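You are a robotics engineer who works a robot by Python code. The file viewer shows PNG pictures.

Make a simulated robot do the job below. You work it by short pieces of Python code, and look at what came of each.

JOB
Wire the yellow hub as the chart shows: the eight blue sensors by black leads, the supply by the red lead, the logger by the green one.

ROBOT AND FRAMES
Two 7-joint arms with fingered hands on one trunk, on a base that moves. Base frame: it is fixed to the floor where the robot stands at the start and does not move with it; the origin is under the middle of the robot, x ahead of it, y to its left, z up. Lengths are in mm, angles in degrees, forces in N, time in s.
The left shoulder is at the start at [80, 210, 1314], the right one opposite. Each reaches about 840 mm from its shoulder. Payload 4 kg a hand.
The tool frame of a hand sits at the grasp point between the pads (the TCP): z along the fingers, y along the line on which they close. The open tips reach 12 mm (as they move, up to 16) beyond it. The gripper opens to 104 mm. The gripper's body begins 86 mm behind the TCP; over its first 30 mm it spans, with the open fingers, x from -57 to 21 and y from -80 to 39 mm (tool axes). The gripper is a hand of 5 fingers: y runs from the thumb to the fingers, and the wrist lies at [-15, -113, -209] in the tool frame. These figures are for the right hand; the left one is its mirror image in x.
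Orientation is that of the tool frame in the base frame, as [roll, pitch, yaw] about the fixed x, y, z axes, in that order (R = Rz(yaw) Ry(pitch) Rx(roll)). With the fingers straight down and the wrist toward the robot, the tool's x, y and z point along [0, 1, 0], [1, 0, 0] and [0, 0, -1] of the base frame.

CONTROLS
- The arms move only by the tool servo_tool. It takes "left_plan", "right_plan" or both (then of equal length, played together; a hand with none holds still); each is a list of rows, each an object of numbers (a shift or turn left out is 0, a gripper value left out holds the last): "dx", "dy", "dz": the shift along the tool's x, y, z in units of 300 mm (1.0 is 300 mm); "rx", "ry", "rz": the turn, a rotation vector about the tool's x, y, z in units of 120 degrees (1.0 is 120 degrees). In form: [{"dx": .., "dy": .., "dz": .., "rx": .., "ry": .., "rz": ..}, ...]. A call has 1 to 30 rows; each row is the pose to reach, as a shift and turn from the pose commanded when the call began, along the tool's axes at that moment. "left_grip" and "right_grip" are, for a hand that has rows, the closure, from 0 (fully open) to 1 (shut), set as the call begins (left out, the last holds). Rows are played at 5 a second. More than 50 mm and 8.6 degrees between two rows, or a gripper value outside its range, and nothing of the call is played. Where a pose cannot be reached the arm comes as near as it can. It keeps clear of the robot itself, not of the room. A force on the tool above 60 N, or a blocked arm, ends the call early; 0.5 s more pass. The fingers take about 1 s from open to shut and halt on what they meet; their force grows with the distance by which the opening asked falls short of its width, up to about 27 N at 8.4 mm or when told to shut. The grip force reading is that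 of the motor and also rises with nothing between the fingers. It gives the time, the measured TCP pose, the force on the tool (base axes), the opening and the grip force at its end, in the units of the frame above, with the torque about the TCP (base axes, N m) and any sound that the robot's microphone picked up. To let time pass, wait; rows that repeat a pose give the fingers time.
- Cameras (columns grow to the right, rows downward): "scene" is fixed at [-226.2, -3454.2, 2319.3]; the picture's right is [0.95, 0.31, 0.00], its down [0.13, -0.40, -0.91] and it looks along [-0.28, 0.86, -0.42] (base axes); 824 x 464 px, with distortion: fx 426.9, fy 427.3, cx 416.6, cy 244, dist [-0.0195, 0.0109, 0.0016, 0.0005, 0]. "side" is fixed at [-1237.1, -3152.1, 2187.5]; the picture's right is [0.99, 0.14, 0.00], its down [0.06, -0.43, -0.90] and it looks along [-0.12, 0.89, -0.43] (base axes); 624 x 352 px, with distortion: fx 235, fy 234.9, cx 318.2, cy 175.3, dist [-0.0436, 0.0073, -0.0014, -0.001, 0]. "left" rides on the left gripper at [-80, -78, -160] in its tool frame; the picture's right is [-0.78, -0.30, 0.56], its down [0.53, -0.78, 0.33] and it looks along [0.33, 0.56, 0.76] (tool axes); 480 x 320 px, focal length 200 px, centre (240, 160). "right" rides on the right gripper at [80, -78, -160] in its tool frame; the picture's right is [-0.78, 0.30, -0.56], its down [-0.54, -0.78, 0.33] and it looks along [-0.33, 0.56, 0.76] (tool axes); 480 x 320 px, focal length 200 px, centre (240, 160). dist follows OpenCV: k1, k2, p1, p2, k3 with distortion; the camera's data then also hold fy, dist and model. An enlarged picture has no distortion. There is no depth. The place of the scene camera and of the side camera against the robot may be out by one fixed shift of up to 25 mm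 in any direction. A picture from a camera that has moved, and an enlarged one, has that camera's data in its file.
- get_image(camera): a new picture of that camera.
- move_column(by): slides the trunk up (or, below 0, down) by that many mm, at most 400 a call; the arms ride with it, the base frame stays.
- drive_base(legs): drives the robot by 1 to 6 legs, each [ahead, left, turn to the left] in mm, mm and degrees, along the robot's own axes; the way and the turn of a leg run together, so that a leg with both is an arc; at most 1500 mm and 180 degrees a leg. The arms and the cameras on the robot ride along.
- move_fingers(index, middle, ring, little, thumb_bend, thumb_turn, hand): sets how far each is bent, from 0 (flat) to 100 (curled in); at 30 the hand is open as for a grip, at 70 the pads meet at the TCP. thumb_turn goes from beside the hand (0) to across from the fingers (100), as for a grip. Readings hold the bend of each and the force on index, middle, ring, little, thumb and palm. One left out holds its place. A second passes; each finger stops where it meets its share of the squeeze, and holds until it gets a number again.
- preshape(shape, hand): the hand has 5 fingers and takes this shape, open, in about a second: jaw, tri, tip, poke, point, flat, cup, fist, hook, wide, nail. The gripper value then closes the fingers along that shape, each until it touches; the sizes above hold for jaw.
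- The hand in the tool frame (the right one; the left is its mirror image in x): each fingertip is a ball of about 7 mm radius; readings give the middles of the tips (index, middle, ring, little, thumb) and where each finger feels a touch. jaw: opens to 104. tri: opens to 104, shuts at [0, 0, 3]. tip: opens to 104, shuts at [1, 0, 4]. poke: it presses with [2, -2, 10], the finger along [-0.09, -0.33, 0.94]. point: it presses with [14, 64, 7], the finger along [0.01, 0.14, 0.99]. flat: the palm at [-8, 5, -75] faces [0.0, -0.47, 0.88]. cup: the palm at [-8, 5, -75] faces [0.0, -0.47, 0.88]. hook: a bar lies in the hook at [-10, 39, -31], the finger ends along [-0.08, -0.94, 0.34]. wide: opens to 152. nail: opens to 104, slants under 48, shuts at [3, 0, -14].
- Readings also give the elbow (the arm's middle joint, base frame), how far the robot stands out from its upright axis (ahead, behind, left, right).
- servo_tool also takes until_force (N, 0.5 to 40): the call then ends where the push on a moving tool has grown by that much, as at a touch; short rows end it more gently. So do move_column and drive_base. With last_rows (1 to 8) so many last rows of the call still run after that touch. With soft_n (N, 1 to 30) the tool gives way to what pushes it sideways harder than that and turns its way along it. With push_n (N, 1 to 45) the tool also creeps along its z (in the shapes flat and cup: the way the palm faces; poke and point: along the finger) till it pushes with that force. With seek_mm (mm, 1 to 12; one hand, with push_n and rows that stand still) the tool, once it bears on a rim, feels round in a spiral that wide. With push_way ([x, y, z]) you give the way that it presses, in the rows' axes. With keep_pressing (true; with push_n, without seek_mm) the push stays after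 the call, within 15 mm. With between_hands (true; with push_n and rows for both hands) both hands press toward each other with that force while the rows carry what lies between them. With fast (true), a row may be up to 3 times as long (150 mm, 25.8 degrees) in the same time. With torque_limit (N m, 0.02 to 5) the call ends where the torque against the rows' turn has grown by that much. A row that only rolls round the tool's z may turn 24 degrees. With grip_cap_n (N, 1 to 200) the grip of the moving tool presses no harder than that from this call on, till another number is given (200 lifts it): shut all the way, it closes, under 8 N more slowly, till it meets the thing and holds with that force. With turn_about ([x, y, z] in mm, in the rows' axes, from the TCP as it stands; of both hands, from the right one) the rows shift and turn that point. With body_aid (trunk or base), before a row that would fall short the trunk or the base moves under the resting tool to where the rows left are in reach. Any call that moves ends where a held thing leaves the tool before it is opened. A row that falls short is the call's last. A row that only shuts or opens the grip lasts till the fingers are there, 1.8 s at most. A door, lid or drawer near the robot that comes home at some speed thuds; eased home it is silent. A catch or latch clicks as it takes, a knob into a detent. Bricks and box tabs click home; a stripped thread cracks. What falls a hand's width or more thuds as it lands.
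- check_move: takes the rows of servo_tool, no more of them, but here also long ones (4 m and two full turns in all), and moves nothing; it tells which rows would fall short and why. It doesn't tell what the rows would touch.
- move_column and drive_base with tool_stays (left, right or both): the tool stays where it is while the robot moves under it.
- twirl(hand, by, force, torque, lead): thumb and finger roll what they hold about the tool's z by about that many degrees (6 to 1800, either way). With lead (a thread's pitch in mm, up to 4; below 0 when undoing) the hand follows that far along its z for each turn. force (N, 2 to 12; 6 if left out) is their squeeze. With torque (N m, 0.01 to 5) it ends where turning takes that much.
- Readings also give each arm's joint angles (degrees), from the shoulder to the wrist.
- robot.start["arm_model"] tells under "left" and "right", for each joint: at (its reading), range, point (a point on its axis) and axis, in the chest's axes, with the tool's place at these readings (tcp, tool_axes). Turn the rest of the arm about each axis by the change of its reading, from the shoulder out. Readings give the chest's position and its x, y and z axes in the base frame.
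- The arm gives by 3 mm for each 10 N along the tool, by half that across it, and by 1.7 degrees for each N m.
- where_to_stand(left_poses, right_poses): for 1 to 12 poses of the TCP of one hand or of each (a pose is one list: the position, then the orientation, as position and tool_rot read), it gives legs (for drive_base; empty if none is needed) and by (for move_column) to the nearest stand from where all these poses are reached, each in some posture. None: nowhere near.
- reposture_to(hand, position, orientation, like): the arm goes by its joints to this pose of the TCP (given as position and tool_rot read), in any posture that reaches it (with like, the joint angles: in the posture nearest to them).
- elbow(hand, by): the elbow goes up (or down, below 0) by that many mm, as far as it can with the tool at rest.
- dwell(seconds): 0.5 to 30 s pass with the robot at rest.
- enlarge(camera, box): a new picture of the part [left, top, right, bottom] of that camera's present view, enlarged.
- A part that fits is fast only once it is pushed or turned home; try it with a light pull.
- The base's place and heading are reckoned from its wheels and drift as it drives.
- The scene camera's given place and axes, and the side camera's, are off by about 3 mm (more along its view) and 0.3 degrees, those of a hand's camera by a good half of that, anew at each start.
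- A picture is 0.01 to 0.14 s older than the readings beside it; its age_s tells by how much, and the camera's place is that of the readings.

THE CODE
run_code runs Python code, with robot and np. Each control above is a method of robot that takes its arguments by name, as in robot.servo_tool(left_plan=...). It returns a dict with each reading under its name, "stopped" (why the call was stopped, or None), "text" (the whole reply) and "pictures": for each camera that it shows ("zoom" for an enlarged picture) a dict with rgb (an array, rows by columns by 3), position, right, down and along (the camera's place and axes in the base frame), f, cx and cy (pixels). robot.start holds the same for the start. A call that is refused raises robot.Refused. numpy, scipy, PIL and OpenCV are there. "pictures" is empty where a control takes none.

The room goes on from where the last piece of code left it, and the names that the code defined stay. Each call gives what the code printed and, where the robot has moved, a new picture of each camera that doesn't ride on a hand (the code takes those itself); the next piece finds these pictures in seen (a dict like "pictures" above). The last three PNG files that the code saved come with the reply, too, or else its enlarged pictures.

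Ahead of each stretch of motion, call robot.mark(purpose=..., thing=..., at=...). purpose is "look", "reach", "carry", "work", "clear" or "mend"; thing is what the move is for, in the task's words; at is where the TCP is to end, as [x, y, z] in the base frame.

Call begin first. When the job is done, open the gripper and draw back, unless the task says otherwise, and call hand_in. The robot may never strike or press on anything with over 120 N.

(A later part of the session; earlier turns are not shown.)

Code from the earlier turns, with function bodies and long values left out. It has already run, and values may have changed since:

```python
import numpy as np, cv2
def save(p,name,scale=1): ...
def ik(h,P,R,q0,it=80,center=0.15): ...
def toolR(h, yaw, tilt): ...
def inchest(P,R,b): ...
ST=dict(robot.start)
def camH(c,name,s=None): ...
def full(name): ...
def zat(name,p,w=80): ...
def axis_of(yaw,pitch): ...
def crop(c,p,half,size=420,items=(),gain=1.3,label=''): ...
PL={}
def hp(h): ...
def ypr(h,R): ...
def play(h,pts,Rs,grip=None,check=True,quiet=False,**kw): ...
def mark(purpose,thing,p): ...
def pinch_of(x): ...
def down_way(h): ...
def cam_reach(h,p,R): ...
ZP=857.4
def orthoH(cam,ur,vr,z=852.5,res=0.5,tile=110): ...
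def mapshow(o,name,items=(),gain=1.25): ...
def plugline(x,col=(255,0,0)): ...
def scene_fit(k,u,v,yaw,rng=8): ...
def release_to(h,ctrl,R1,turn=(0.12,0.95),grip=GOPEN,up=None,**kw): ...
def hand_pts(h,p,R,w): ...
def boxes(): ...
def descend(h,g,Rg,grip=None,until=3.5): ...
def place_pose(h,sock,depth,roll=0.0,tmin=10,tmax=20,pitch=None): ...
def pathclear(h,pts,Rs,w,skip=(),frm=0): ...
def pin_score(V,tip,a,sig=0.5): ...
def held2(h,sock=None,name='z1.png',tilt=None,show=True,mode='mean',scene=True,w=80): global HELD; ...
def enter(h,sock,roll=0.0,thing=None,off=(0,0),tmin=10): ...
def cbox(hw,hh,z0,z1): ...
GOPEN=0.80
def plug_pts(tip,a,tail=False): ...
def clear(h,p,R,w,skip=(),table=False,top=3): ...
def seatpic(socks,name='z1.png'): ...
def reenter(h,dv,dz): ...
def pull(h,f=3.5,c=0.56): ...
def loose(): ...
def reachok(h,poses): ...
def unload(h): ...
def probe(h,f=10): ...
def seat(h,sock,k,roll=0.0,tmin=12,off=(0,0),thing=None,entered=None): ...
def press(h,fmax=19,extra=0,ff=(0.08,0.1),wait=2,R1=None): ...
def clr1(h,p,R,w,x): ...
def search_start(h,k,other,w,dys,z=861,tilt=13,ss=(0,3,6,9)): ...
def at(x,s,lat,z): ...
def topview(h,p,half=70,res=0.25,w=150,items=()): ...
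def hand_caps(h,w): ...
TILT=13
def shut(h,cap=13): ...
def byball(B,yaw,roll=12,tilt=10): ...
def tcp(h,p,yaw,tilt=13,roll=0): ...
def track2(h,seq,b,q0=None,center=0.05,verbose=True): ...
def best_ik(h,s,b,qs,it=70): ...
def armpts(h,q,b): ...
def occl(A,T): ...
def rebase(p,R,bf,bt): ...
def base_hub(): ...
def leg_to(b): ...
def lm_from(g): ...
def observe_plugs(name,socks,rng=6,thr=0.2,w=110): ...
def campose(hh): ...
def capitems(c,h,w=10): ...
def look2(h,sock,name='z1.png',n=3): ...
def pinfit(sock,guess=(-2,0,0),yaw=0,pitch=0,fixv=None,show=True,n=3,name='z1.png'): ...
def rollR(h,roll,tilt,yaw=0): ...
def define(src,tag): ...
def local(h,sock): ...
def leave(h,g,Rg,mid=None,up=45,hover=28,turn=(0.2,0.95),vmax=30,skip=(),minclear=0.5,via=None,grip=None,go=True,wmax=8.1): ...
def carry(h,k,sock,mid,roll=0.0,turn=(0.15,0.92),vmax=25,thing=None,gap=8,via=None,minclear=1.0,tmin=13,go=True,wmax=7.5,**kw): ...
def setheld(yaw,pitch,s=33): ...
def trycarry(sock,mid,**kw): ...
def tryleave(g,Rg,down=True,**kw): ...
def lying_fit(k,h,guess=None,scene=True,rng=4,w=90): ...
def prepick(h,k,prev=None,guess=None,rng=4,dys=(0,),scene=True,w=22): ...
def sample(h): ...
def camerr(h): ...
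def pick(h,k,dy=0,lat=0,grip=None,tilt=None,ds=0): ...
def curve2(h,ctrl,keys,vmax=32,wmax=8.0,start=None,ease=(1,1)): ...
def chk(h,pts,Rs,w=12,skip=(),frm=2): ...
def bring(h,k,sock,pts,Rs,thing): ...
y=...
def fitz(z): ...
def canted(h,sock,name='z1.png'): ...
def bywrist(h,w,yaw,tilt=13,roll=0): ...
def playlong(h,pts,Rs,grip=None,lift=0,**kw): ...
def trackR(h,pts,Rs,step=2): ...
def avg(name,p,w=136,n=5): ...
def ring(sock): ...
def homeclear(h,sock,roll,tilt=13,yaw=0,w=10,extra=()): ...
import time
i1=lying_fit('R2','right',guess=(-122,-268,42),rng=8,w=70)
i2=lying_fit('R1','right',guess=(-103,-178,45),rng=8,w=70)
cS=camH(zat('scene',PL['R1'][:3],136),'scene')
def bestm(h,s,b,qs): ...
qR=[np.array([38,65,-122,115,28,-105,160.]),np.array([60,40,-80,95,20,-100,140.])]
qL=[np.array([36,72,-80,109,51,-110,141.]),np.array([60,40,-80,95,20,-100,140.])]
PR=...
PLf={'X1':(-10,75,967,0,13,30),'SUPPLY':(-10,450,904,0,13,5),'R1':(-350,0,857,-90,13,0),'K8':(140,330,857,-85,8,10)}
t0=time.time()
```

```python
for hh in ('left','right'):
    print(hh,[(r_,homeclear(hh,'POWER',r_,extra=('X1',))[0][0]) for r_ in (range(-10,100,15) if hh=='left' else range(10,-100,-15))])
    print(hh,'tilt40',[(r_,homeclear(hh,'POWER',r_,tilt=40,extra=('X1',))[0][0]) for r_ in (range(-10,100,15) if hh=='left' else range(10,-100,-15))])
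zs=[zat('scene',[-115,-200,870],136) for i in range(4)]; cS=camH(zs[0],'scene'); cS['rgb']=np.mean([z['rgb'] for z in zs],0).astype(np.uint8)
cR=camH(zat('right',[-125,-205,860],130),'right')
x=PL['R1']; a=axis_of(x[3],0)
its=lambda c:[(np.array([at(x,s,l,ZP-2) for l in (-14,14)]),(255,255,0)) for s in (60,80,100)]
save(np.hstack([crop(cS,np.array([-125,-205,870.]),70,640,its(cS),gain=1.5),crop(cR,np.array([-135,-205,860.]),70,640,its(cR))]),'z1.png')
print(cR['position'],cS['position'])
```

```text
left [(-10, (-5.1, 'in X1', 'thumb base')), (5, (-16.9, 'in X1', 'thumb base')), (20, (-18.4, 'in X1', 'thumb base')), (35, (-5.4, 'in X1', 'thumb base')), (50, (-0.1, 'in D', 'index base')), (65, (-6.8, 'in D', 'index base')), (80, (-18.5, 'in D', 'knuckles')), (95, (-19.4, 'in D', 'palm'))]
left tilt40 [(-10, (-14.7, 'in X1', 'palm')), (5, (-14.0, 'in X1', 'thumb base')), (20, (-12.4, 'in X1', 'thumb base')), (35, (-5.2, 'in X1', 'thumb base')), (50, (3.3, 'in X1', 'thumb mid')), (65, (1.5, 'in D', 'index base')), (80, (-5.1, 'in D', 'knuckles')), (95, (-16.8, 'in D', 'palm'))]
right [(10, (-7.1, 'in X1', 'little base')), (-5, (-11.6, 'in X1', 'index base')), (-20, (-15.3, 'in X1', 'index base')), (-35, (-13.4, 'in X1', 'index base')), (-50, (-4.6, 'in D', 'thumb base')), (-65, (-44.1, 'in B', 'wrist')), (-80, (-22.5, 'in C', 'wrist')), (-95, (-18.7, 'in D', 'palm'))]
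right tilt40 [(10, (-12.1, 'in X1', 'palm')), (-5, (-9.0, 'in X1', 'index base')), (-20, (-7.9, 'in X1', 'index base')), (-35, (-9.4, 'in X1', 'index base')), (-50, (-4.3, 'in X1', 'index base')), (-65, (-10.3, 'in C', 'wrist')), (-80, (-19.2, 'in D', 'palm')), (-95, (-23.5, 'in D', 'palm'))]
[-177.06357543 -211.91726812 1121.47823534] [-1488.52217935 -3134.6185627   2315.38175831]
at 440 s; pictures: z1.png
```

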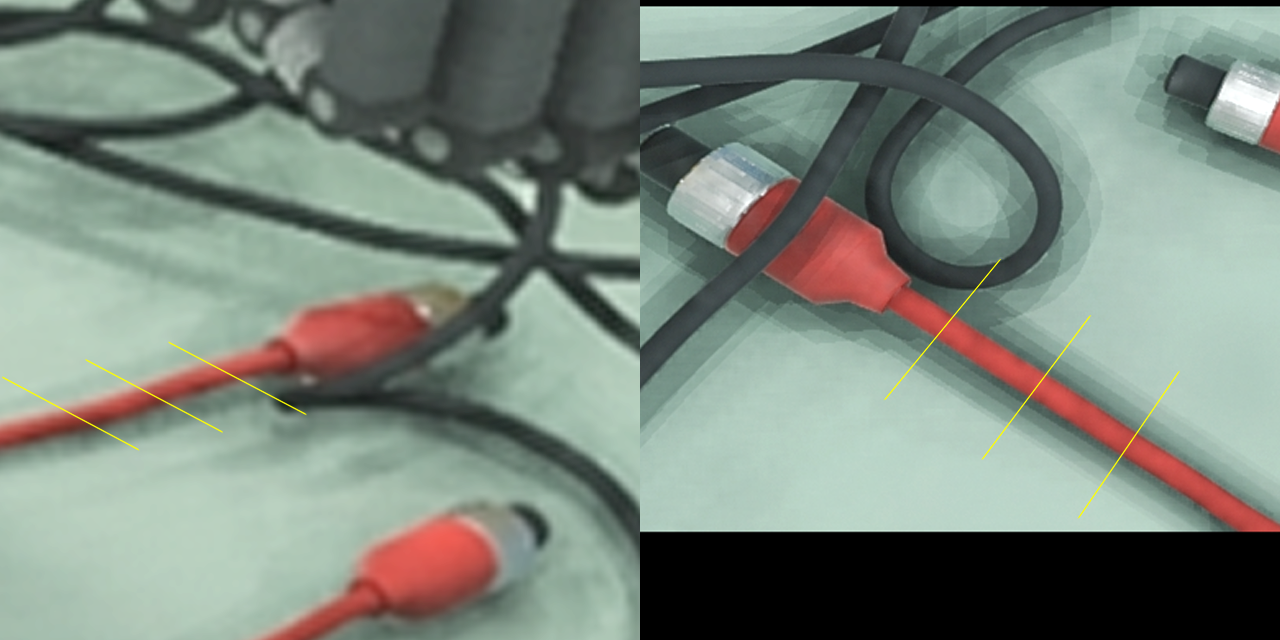

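```python
h='right'; x=PL['R1']; g=at(x,76,0,ZP); Rg=toolR(h,x[3]+8,TILT)
pts,Rs=curve2(h,[[-158,-240,950],g+[-4,-2,50],g+[0,0,30]],[(0.9,Rg)],vmax=26)
print(chk(h,pts,Rs,w=16,skip=('R1',))); trackR(h,pts,Rs)
mark('reach','red lead, just behind its plug',g)
r=play(h,pts,Rs,grip=0.85)
sample(h)
tv=topview(h,np.r_[g[:2],856],half=50,res=0.2,w=110,items=[(np.array([at(x,76,l,856) for l in (-12,12)]),(255,255,0)),(np.array([at(x,s,0,856) for s in (50,110)]),(0,255,255))])
cS=camH(zat('scene',g,136),'scene')
save(np.hstack([tv,crop(cS,g+[0,0,15],70,500,gain=1.5)]),'z1.png'); print(camerr(h))
```

```text
(8, [(26.5, 'in F', 'index base', 7), (26.7, 'R2', 'index mid', 7)], 'every row is in reach')
[(5, 0), (6, 0), (0, 0), (0, 3), (0, 2)] [  21.   58. -111.  103.   32. -112.  166.]
right t=441.9 pinch [-147.8 -210.2  888. ] yaw/tilt/roll [39.1 13.   0.1] F [-0.3  0.2  0.1] T [0.   0.02 0.  ] w 14.3 gf 0.1
   tips [3.8, 15.2, -13.4] [3.0, -15.0, -14.9] ff [0.0, 0.0, 0.0, 0.0, 0.0, 0.1] q [  18   65 -115  104   40 -109  172] elbow [-123. -414. 1147.]
   >> right joints allow a turn about the tool's z of: [10.0, -360.0]
Traceback (most recent call last):
  File "code216", line 9, in <module>
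    save(np.hstack([tv,crop(cS,g+[0,0,15],70,500,gain=1.5)]),'z1.png'); print(camerr(h))
         ~~~~~~~~~^^^^^^^^^^^^^^^^^^^^^^^^^^^^^^^^^^^^^^^^^^
ValueError: all the input array dimensions except for the concatenation axis must match exactly, but along dimension 0, the array at index 0 has size 501 and the array at index 1 has size 500
at 442 s; pictures: scene, side, 1746_zoom.png, 1748_zoom.png
```

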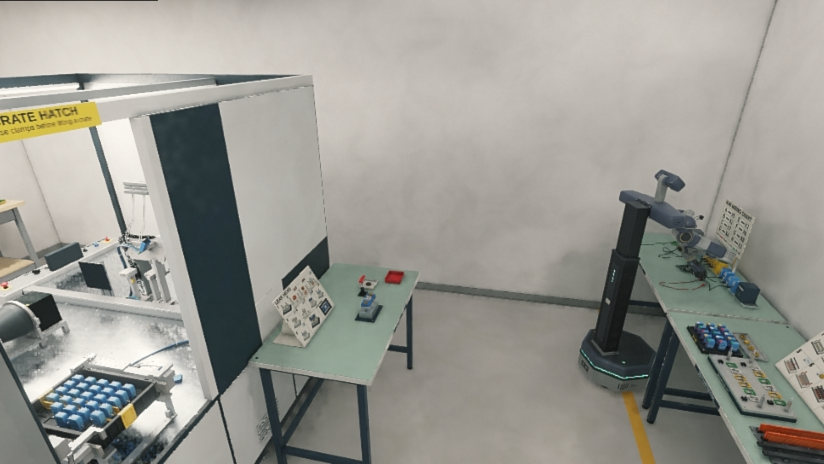

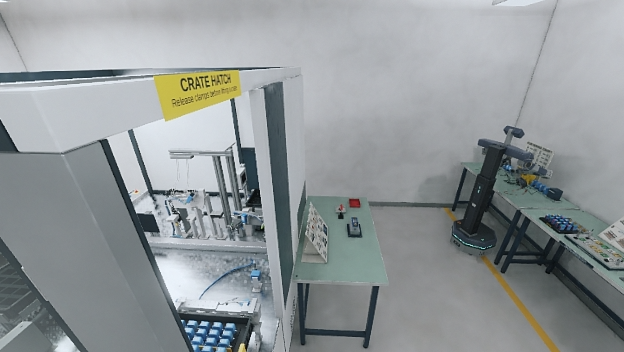

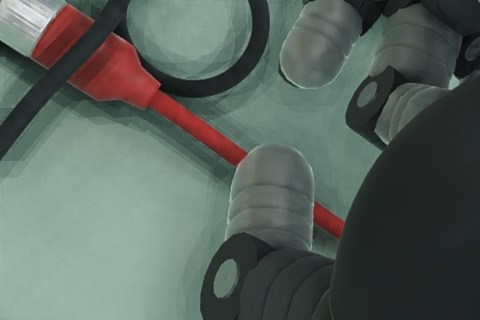

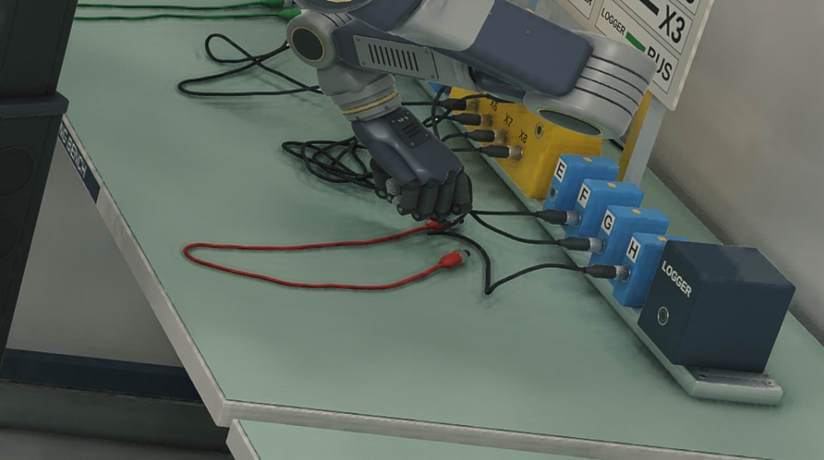

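```python
save(np.hstack([tv[:500],crop(cS,g+[0,0,15],70,500,gain=1.5)]),'z1.png'); print(camerr(h))
qR=[np.array([18,65,-115,104,40,-109,170.]),np.array([60,40,-80,95,20,-100,140.]),np.array([12,21,-48,83,-18,-106,124.])]
for b in [(-475,235,3,1375),(-530,235,0,1375),(-530,235,0,1300)]:
    print(b,'POWER',[(int(r_[0]),int(r_[2])) for r_ in [bestm('right',(-10,104,919,0,15,3),b,qR)]])
    for pp in [(-390,110),(-340,40),(-390,220)]:
        print('   ',pp,{yw:(int(r_[0]),int(r_[2])) for yw in (-30,0,30,60,200) for r_ in [bestm('right',(*pp,857,yw,13,0),b,qR)]})
```

```text
[-0.91511014 -0.43692728  1.16624749]
(-475, 235, 3, 1375) POWER [(15, 441)]
    (-390, 110) {-30: (9, 392), 0: (13, 390), 30: (15, 382), 60: (15, 369), 200: (-26, 344)}
    (-340, 40) {-30: (14, 362), 0: (13, 355), 30: (9, 348), 60: (0, 344), 200: (-60, 368)}
    (-390, 220) {-30: (-9, 459), 0: (10, 454), 30: (23, 436), 60: (25, 408), 200: (-66, 359)}
(-530, 235, 0, 1375) POWER [(20, 491)]
    (-390, 110) {-30: (15, 399), 0: (18, 386), 30: (19, 369), 60: (14, 351), 200: (-68, 367)}
    (-340, 40) {-30: (21, 378), 0: (20, 359), 30: (15, 342), 60: (9, 334), 200: (-110, 397)}
    (-390, 220) {-30: (3, 466), 0: (19, 452), 30: (25, 426), 60: (28, 393), 200: (-102, 384)}
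(-530, 235, 0, 1300) POWER [(10, 454)]
    (-390, 110) {-30: (11, 339), 0: (14, 324), 30: (15, 303), 60: (13, 281), 200: (-54, 300)}
    (-340, 40) {-30: (17, 314), 0: (17, 291), 30: (11, 270), 60: (1, 259), 200: (-93, 336)}
    (-390, 220) {-30: (9, 416), 0: (15, 400), 30: (20, 370), 60: (25, 332), 200: (-160, 311)}
at 442 s; pictures: z1.png
```

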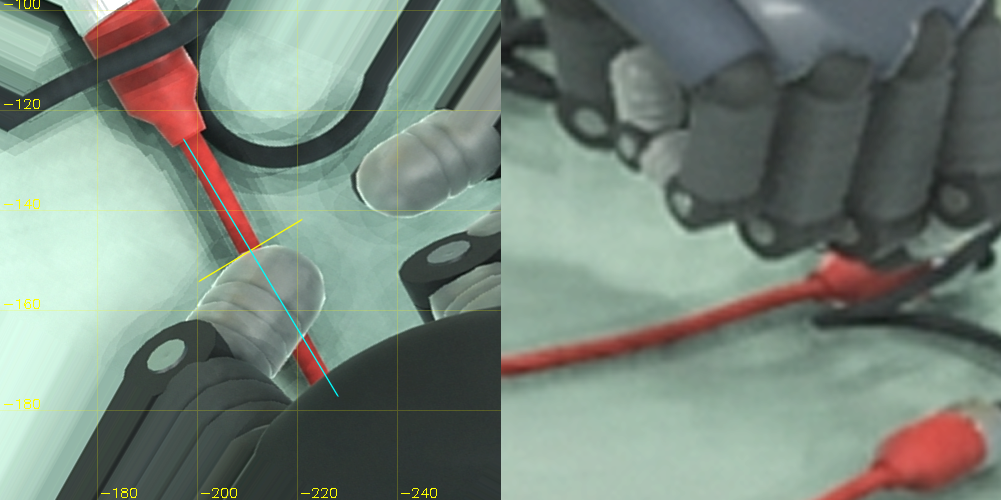

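```python
ce=camerr(h); gg=at(x,75,0,ZP)-np.r_[ce[:2],0]
r=descend(h,gg,toolR(h,x[3]+10,TILT))
if hp(h)[0][2]<861:
    r=shut(h,cap=10)
cR=camH(zat(h,g,90),h); cS=camH(zat('scene',g,136),'scene')
save(np.hstack([crop(cR,g,45,500),crop(cS,g+[0,0,15],70,500,gain=1.5)]),'z1.png')
```

```text
right t=444.2 pinch [-147.6 -209.4  861. ] yaw/tilt/roll [40.8 13.  -0.3] F [0.8 0.5 0.2] T [-0.03 -0.04  0.  ] w 15.7 gf 0.0
   tips [3.6, 15.3, -14.1] [3.0, -15.0, -14.9] ff [0.0, 0.0, 0.0, 0.0, 0.0, 0.1] q [  18   63 -119  101   37 -104  171] elbow [-127. -416. 1139.]
   >> right joints allow a turn about the tool's z of: [20.0, -360.0] | stopped in row 9 (right hand): the force on the tool changed by as much as was asked; the commanded pose now lies on the row's line, as far along as the tool got
at 444 s; pictures: scene, side, z1.png
```

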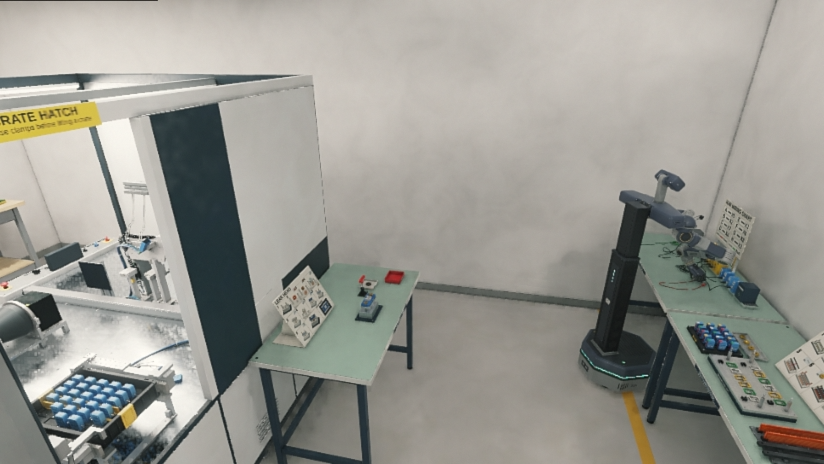

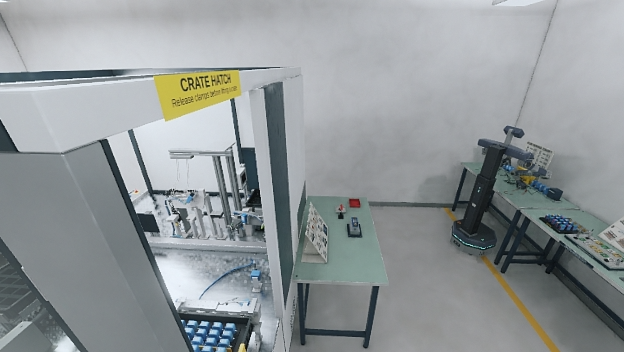

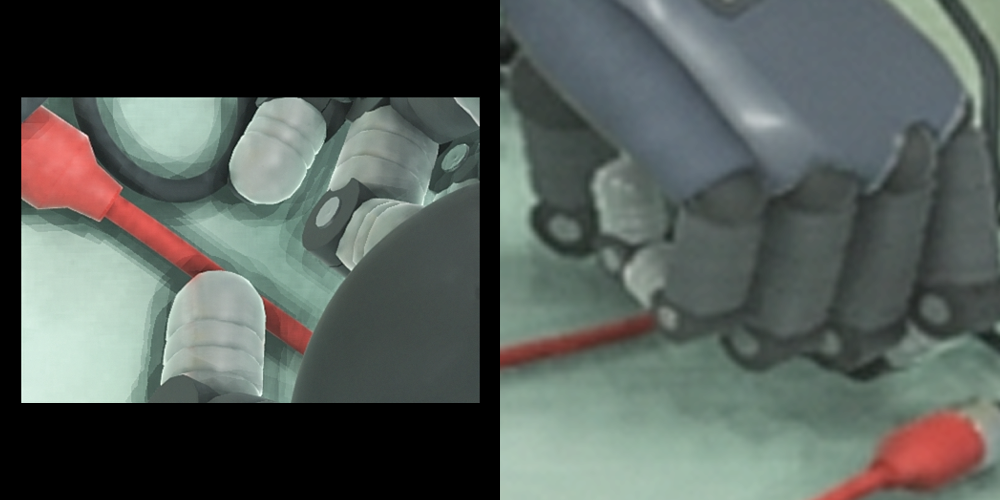

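```python
r=shut(h,cap=10)
cR=camH(zat(h,g,90),h); cS=camH(zat('scene',g,136),'scene')
save(np.hstack([crop(cR,g,45,500),crop(cS,g+[0,0,15],70,500,gain=1.5)]),'z1.png')
```

```text
right t=446.4 pinch [-147.4 -210.6  860.2] yaw/tilt/roll [40.8 13.  -0.3] F [-0.1  0.2  1. ] T [-0.01  0.   -0.01] w 0.1 gf 10.2
   tips [5.9, 4.0, -13.3] [4.0, -8.6, -15.2] ff [0.1, 0.0, 0.0, 0.0, 0.0, 0.0] q [  18   63 -119  101   37 -104  171] elbow [-127. -416. 1139.]
   >> left_mean force: [-0.05, -0.3, 0.09] | right_mean force: [0.13, -0.42, 2.19] | right joints allow a turn about the tool's z of: [20.0, -360.0]
at 447 s; pictures: scene, side, z1.png
```

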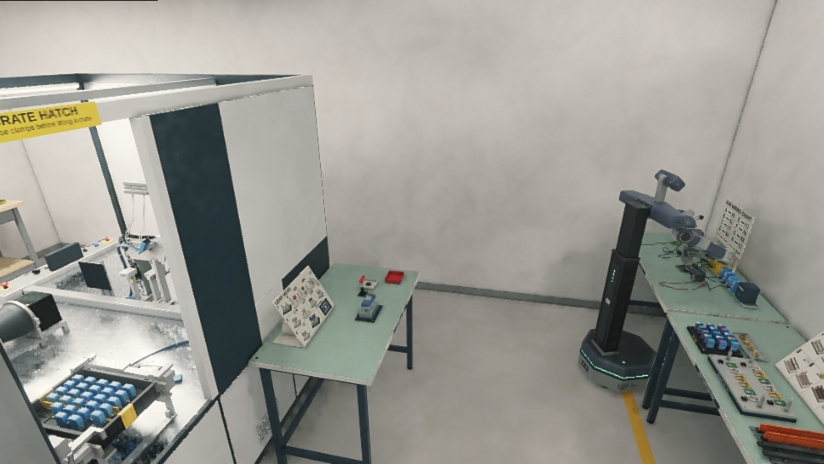

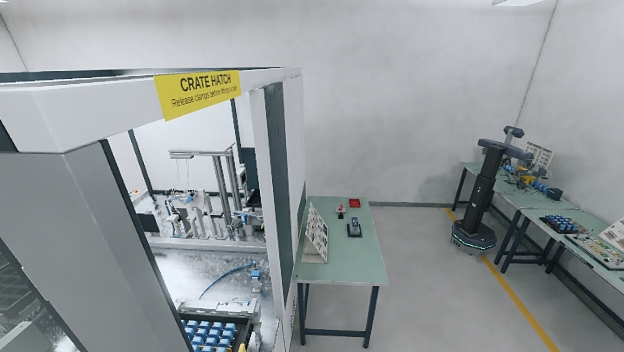

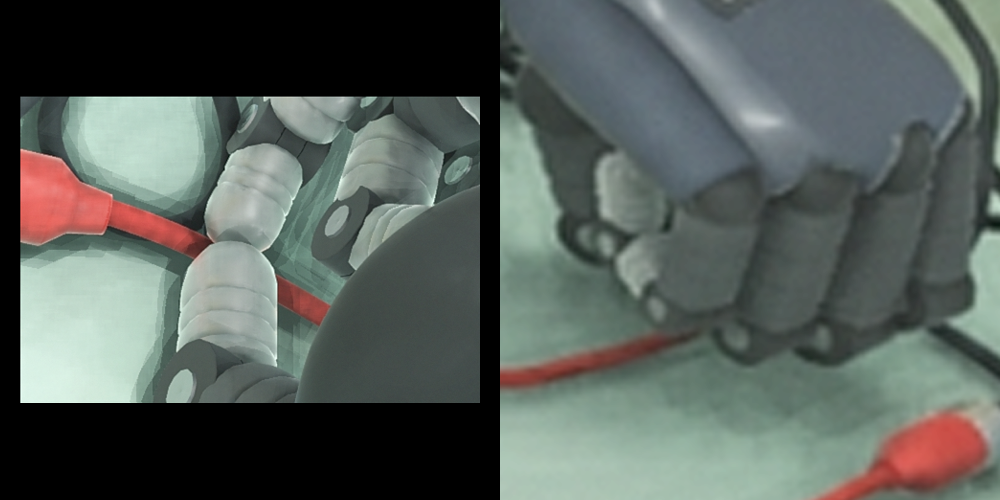

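```python
i2=lying_fit('R1','right',guess=(-106,-186,25),rng=8,w=90,scene=False)
x=PL['R1']
tv=topview(h,np.r_[-120,-200,856],half=60,res=0.2,w=170,items=[(np.array([at(x,s,l,856) for l in (-20,20)]),(255,255,0)) for s in (31,47)])
cR=camH(zat(h,hp(h)[0],50),h)
save(np.hstack([tv[:600],crop(cR,hp(h)[0],22,600)]),'z1.png'); save(cv2.resize(full('right')['rgb'],(960,640)),'z2.png')
```

```text
R1 first fit [-107.9 -184.1  857.4   21.5    1. ] 0.08 | hand camera [-106.9 -183.4  857.4   26.7   12.6] good 0.29
at 448 s; pictures: z1.png, z2.png
```

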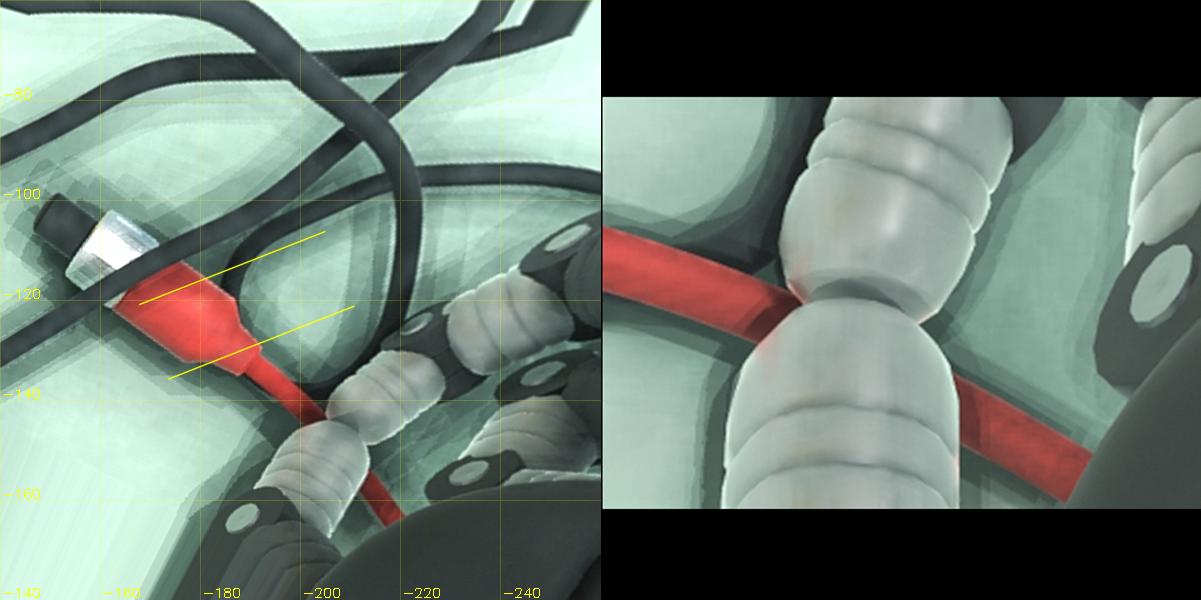

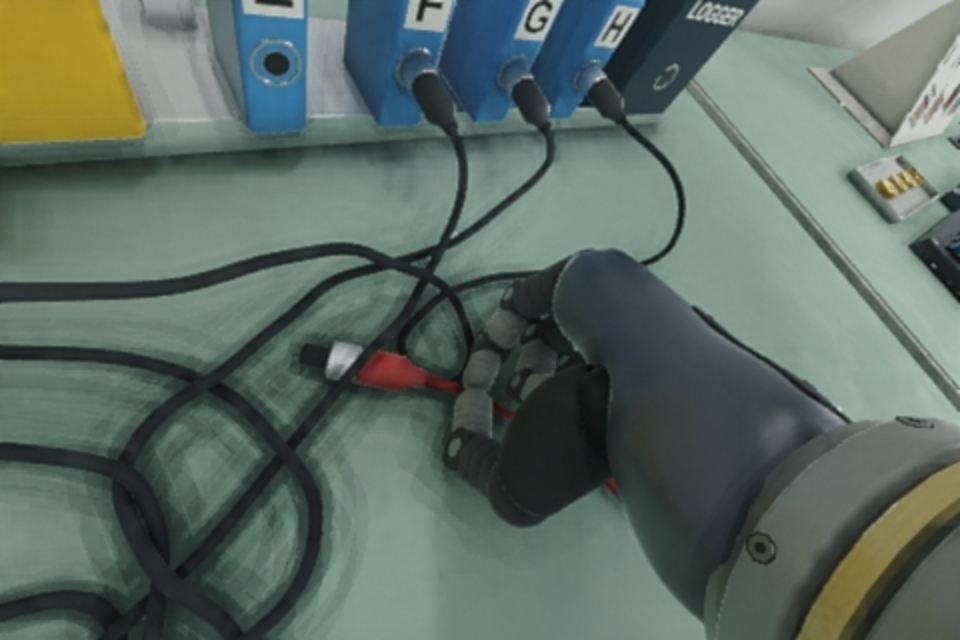

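```python
p0,R0=hp(h); d=np.array([-0.9,-0.43,0]); ss=[4,11,20,29,38,44]
pts=[p0+d*s for s in ss]; Rs=[toolR(h,41+8*s/44,TILT) for s in ss]
print(reachok(h,list(zip(pts,Rs))))
mark('work','red lead: draw its plug out from under the black cords',pts[-1])
r=play(h,pts,Rs,push_n=3,push_way=down_way(h))
save(cv2.resize(full('right')['rgb'],(960,640)),'z2.png')
```

```text
every row is in reach
right t=449.2 pinch [-185.6 -230.4  859.4] yaw/tilt/roll [49.2 12.9  0.1] F [1.1 0.3 3.4] T [0.01 0.01 0.01] w 0.1 gf 10.3
   tips [4.4, 3.4, -13.0] [3.3, -9.0, -13.7] ff [0.0, 0.1, 0.0, 0.0, 3.2, 0.0] q [  20   62 -126  109   31 -105  173] elbow [-130. -421. 1136.]
   >> right_touch: [-, -, -, -, [-1.3, -2.9, -6.2]] | right joints allow a turn about the tool's z of: [20.0, -50.0]
at 449 s; pictures: scene, side, z2.png
```

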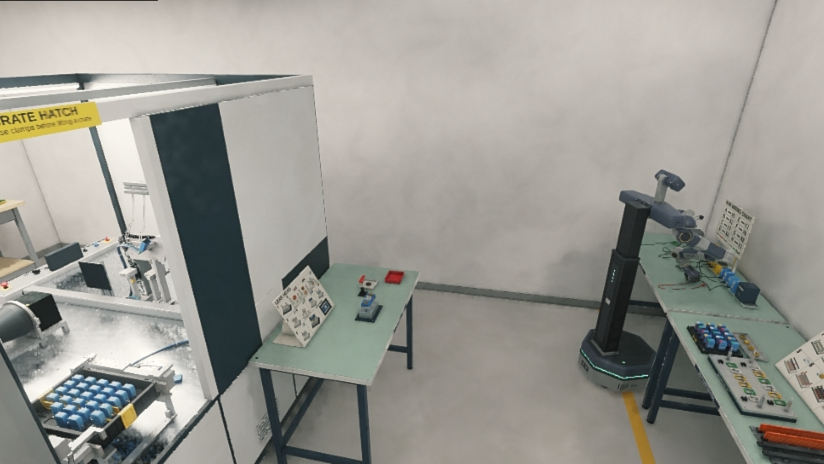

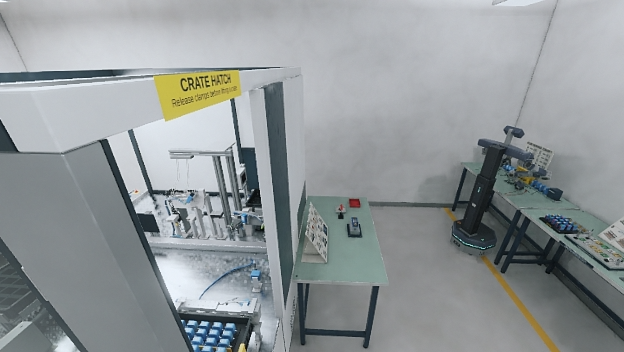

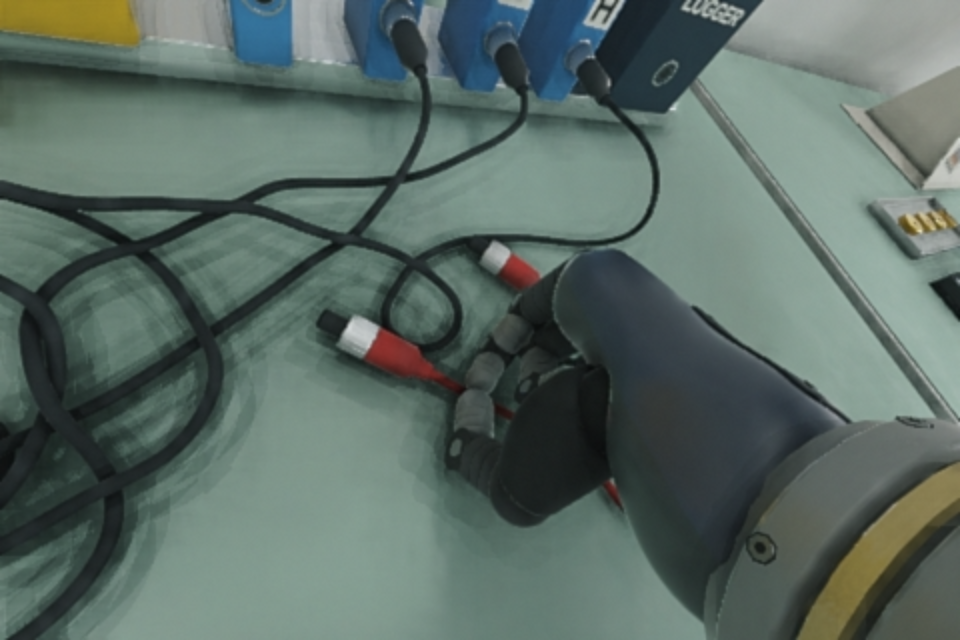

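```python
i2=lying_fit('R1','right',guess=(-150,-200,42),rng=12,w=90,scene=False)
tv=topview(h,np.r_[-150,-225,856],half=75,res=0.25,w=200)
zs=[zat('scene',[-150,-220,870],136) for i in range(3)]; cS=camH(zs[0],'scene'); cS['rgb']=np.mean([z['rgb'] for z in zs],0).astype(np.uint8)
save(np.hstack([tv[:600],crop(cS,np.array([-170,-230,870.]),130,600,gain=1.4)]),'z1.png'); save(i2,'z2.png')
```

```text
R1 first fit [-159.  -188.1  857.5   48.3    2.5] 0.26 | hand camera [-158.9 -188.1  857.4   49.6    5.4] good 0.49
at 449 s; pictures: z1.png, z2.png
```

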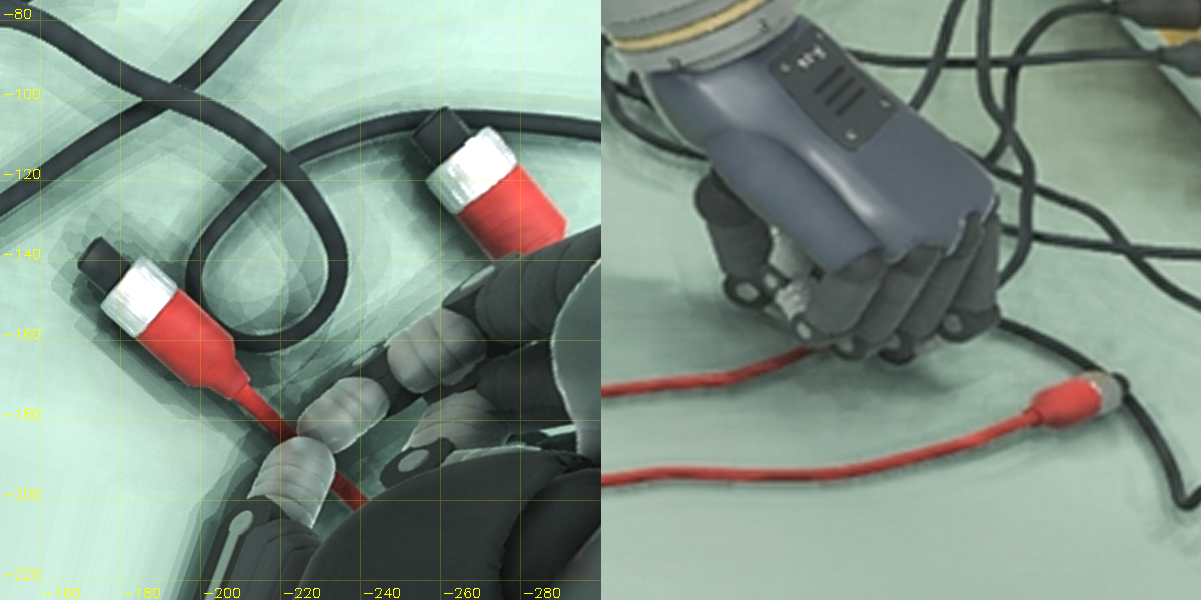

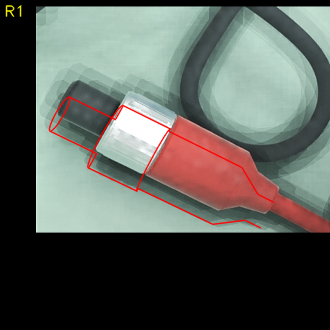

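```python
p0,R0=hp(h); d=np.array([-0.985,0.17,0]); ss=[5,14,26,39,52,63,70]
pts=[p0+d*s+[0,-6*np.sin(np.pi*s/70),0] for s in ss]; Rs=[toolR(h,49+4*s/70,TILT) for s in ss]
txt=reachok(h,list(zip(pts,Rs))); print(txt); trackR(h,pts,Rs)
if txt.startswith('every'):
    mark('work','red lead: draw its plug out from under the black cords',pts[-1])
    r=play(h,pts,Rs,push_n=3,push_way=down_way(h))
    save(cv2.resize(full('right')['rgb'],(960,640)),'z2.png')
```

```text
every row is in reach
[(0, 1), (0, 2), (0, 0), (16, 0), (18, 0)] [  20.   43. -123.  112.   14. -115.  166.]
right t=451.1 pinch [-249.6 -218.7  859.2] yaw/tilt/roll [52.9 13.  -0.2] F [ 1.1 -0.7  3.3] T [-0.01  0.04 -0.01] w 0.1 gf 9.5
   tips [4.4, 3.4, -13.0] [3.3, -9.0, -13.7] ff [0.0, 0.0, 0.1, 0.1, 3.5, 0.0] q [  16   50 -125  112   23 -115  174] elbow [-161. -404. 1083.]
   >> right_touch: [-, -, -, -, [-1.3, -4.1, -6.3]] | right hand out of reach, approached as far as the arm can: row 7 (row 7: joint 6, 7 at its end (1 is at the shoulder); short by 4.0 mm and 0.0 degrees) | right joints allow a turn about the tool's z of: [0.0, -40.0]
at 451 s; pictures: scene, side, z2.png
```

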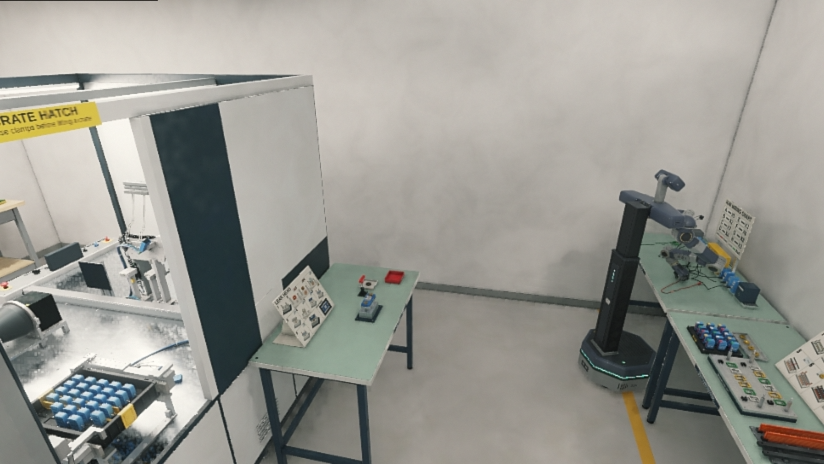

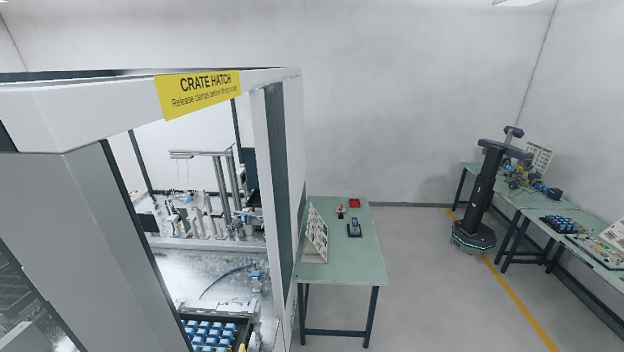

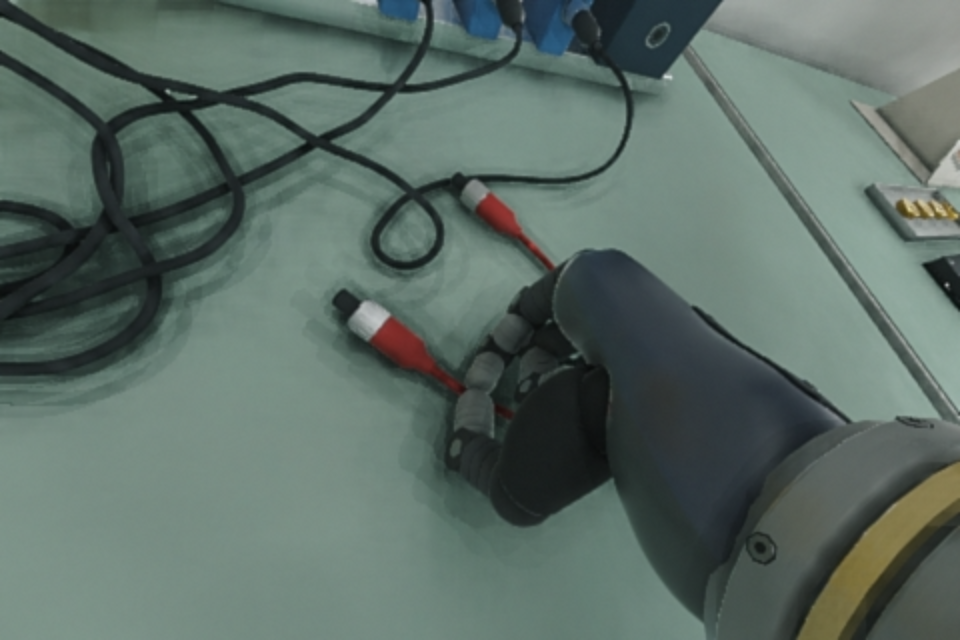

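```python
i1=lying_fit('R2','right',guess=(-124,-272,42),rng=8,w=70)
x=PL['R2']; g=pinch_of(x); Rg=toolR(h,x[3]+10,TILT); p0,R0=hp(h)
pts,Rs=curve2(h,[p0+[14,-14,35],[-170,-262,915],g+[0,0,29]],[(0.3,toolR(h,56,TILT)),(0.95,Rg)],vmax=24)
print(chk(h,pts,Rs,w=22,skip=('R1','R2'))); trackR(h,pts,Rs)
mark('reach','red lead plug',g)
r=play(h,pts,Rs,grip=GOPEN)
prepick(h,'R2',dys=(0,10))
i2=lying_fit('R1','right',guess=(-210,-195,32),rng=14,w=90)
tv=topview(h,np.r_[-140,-260,856],half=75,res=0.25,w=200,items=[(np.array([at(PL['R2'],31,l,856) for l in (-25,25)]),(255,255,0))])
o1=orthoH('scene',(-470,0),(-480,-10),res=0.783)
save(np.hstack([tv[:600],mapshow(o1,None,gain=1.5)[:600]]),'z2.png')
```

```text
R2 first fit [-130.8 -268.4  857.1   51.9   -0.4] 0.07 | hand camera [-136.7 -270.7  857.4   -1.5    0.1] good 0.11
(9, [(-2.2, 'in G', 'index mid', 8), (46.5, 'in H', 'ring base', 8)], 'every row is in reach')
[(6, 0), (3, 0), (0, 6), (0, 16), (0, 18), (0, 19)] [  52.   59. -128.  119.    9.  -96.  138.]
right t=453.7 pinch [-136.3 -273.6  886.4] yaw/tilt/roll [61.6 13.   0.1] F [-0.   0.8  0. ] T [ 0.01 -0.01 -0.02] w 21.5 gf 0.0
   tips [3.0, 17.5, -14.0] [2.4, -19.0, -15.0] ff [0.0, 0.0, 0.0, 0.1, 0.0, 0.0] q [  47   64 -130  119   14  -95  146] elbow [-157. -544. 1149.]
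   >> right joints allow a turn about the tool's z of: [50.0, -360.0]
R2 first fit [-132.4 -272.   857.6   50.4    1.1] 0.09 | hand camera [-132.  -272.9  857.4   53.     0. ] good 0.10
footprint 0 [(10.0, 'in G', 'index base'), (36.0, 'R1', 'thumb mid'), (40.3, 'in H', 'index base')]
footprint 10 [(3.4, 'in G', 'index base'), (41.6, 'R1', 'thumb mid'), (44.5, 'in H', 'ring base')]
pinch target [-136.2 -276.6  857.6]
R1 first fit [-213.7 -184.8  857.5   46.8    2.9] 0.21 | hand camera [-214.1 -185.3  857.4   49.4    1.6] good 0.42
at 454 s; pictures: scene, side, z1.png, z2.png
```

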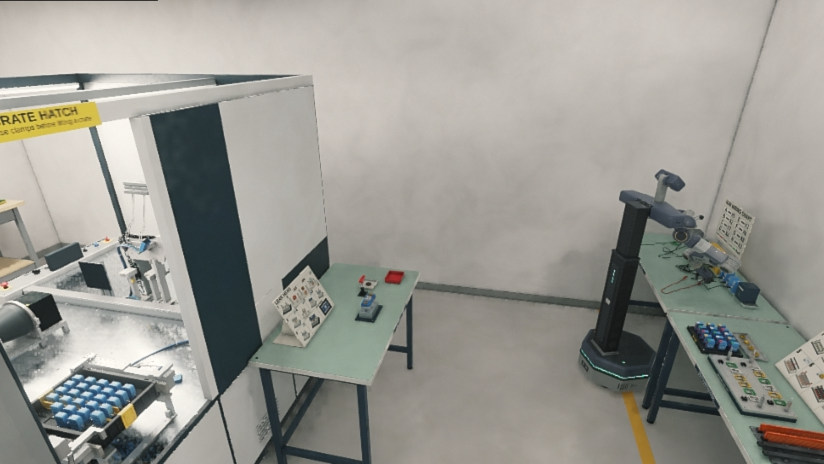

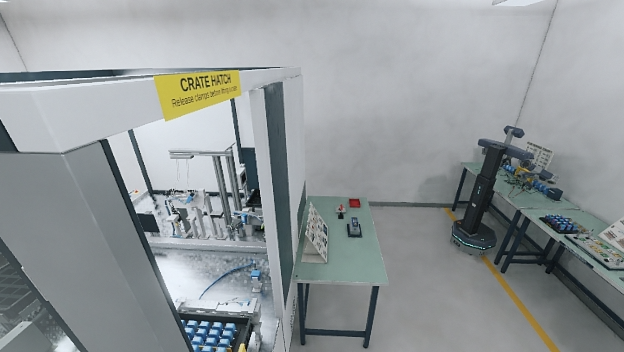

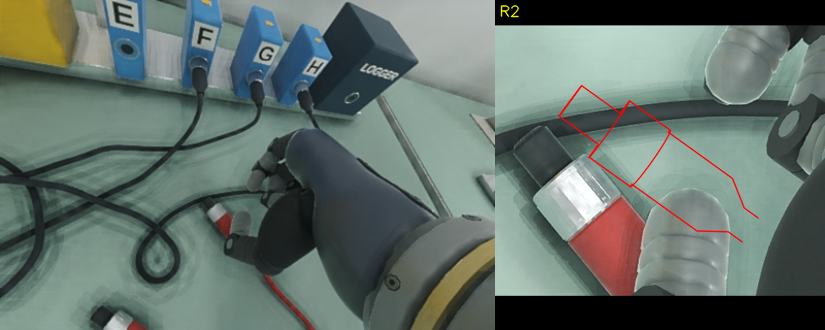

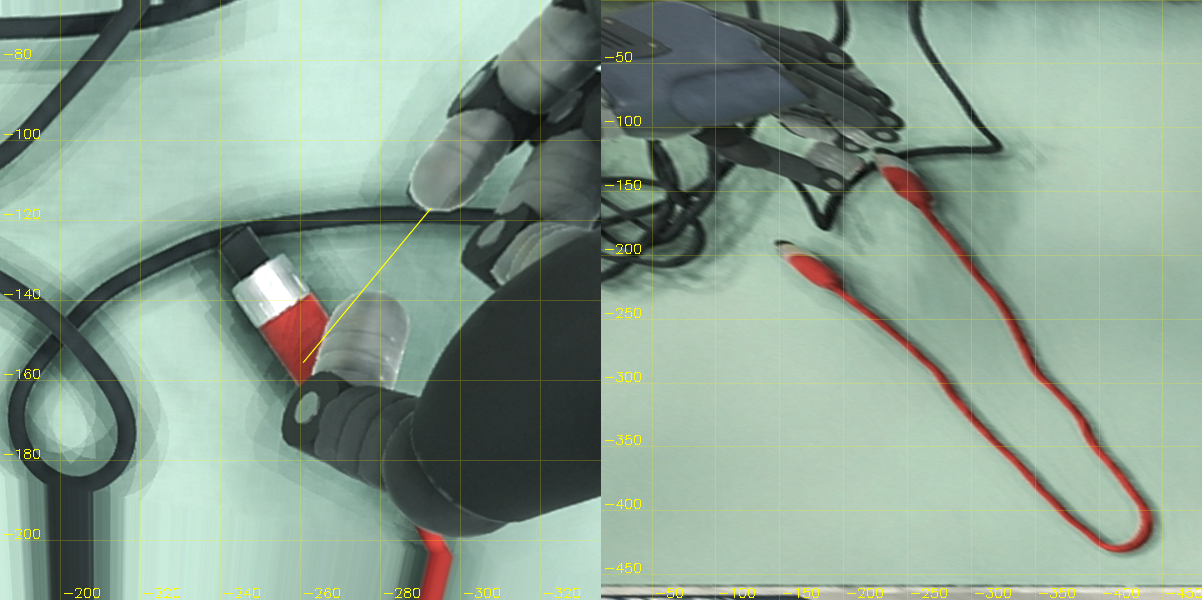

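```python
i1=lying_fit('R2','right',guess=(-145,-258,33),rng=5,w=80)
i2=lying_fit('R1','right',guess=(-212,-174,48),rng=8,w=90)
save(np.hstack([i1,i2]),'z1.png')
x=PL['R2']
for dy in (0,8,15): print(dy,clear(h,pinch_of(x),toolR(h,x[3]+dy,TILT),22,skip=('R2',)),reachok(h,[(pinch_of(x)+[0,0,z],toolR(h,x[3]+dy,TILT)) for z in (15,0)]))
qL=[np.array(ST['left_joint angles']),np.array([60,40,-80,95,20,-100,140.])]
y=PL['R1']; b=(*base_hub(),ST['chest position'][2])
print({dy:(int(r_[0]),int(r_[2]),r_[1].round(0)) for dy in (0,-12,-24) for r_ in [bestm('left',(*pinch_of(y),y[3]+dy,13,0),b,qL)]})
```

```text
R2 first fit [-145.1 -257.1  857.6   35.4    0.5] 0.28 | hand camera [-145.5 -257.3  857.4   35.3    0.7] good 0.90
Traceback (most recent call last):
  File "code225", line 2, in <module>
    i2=lying_fit('R1','right',guess=(-212,-174,48),rng=8,w=90)
  File "code143", line 6, in lying_fit
    c=camH(zat(h,x0[:3],w),h); cs=[c]+([camH(zat('scene',x0[:3],136),'scene')] if scene else [])
  File "code22", line 15, in camH
    d=adj(c,ECAM[name]); O,R=HT(0 if name=='scene' else s)
  File "code8", line 18, in adj
    M=np.array([c['right'],c['down'],c['along']]).T
                ~^^^^^^^^^
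TypeError: 'NoneType' object is not subscriptable
at 454 s; pictures: 1797_zoom.png, 1798_zoom.png
```

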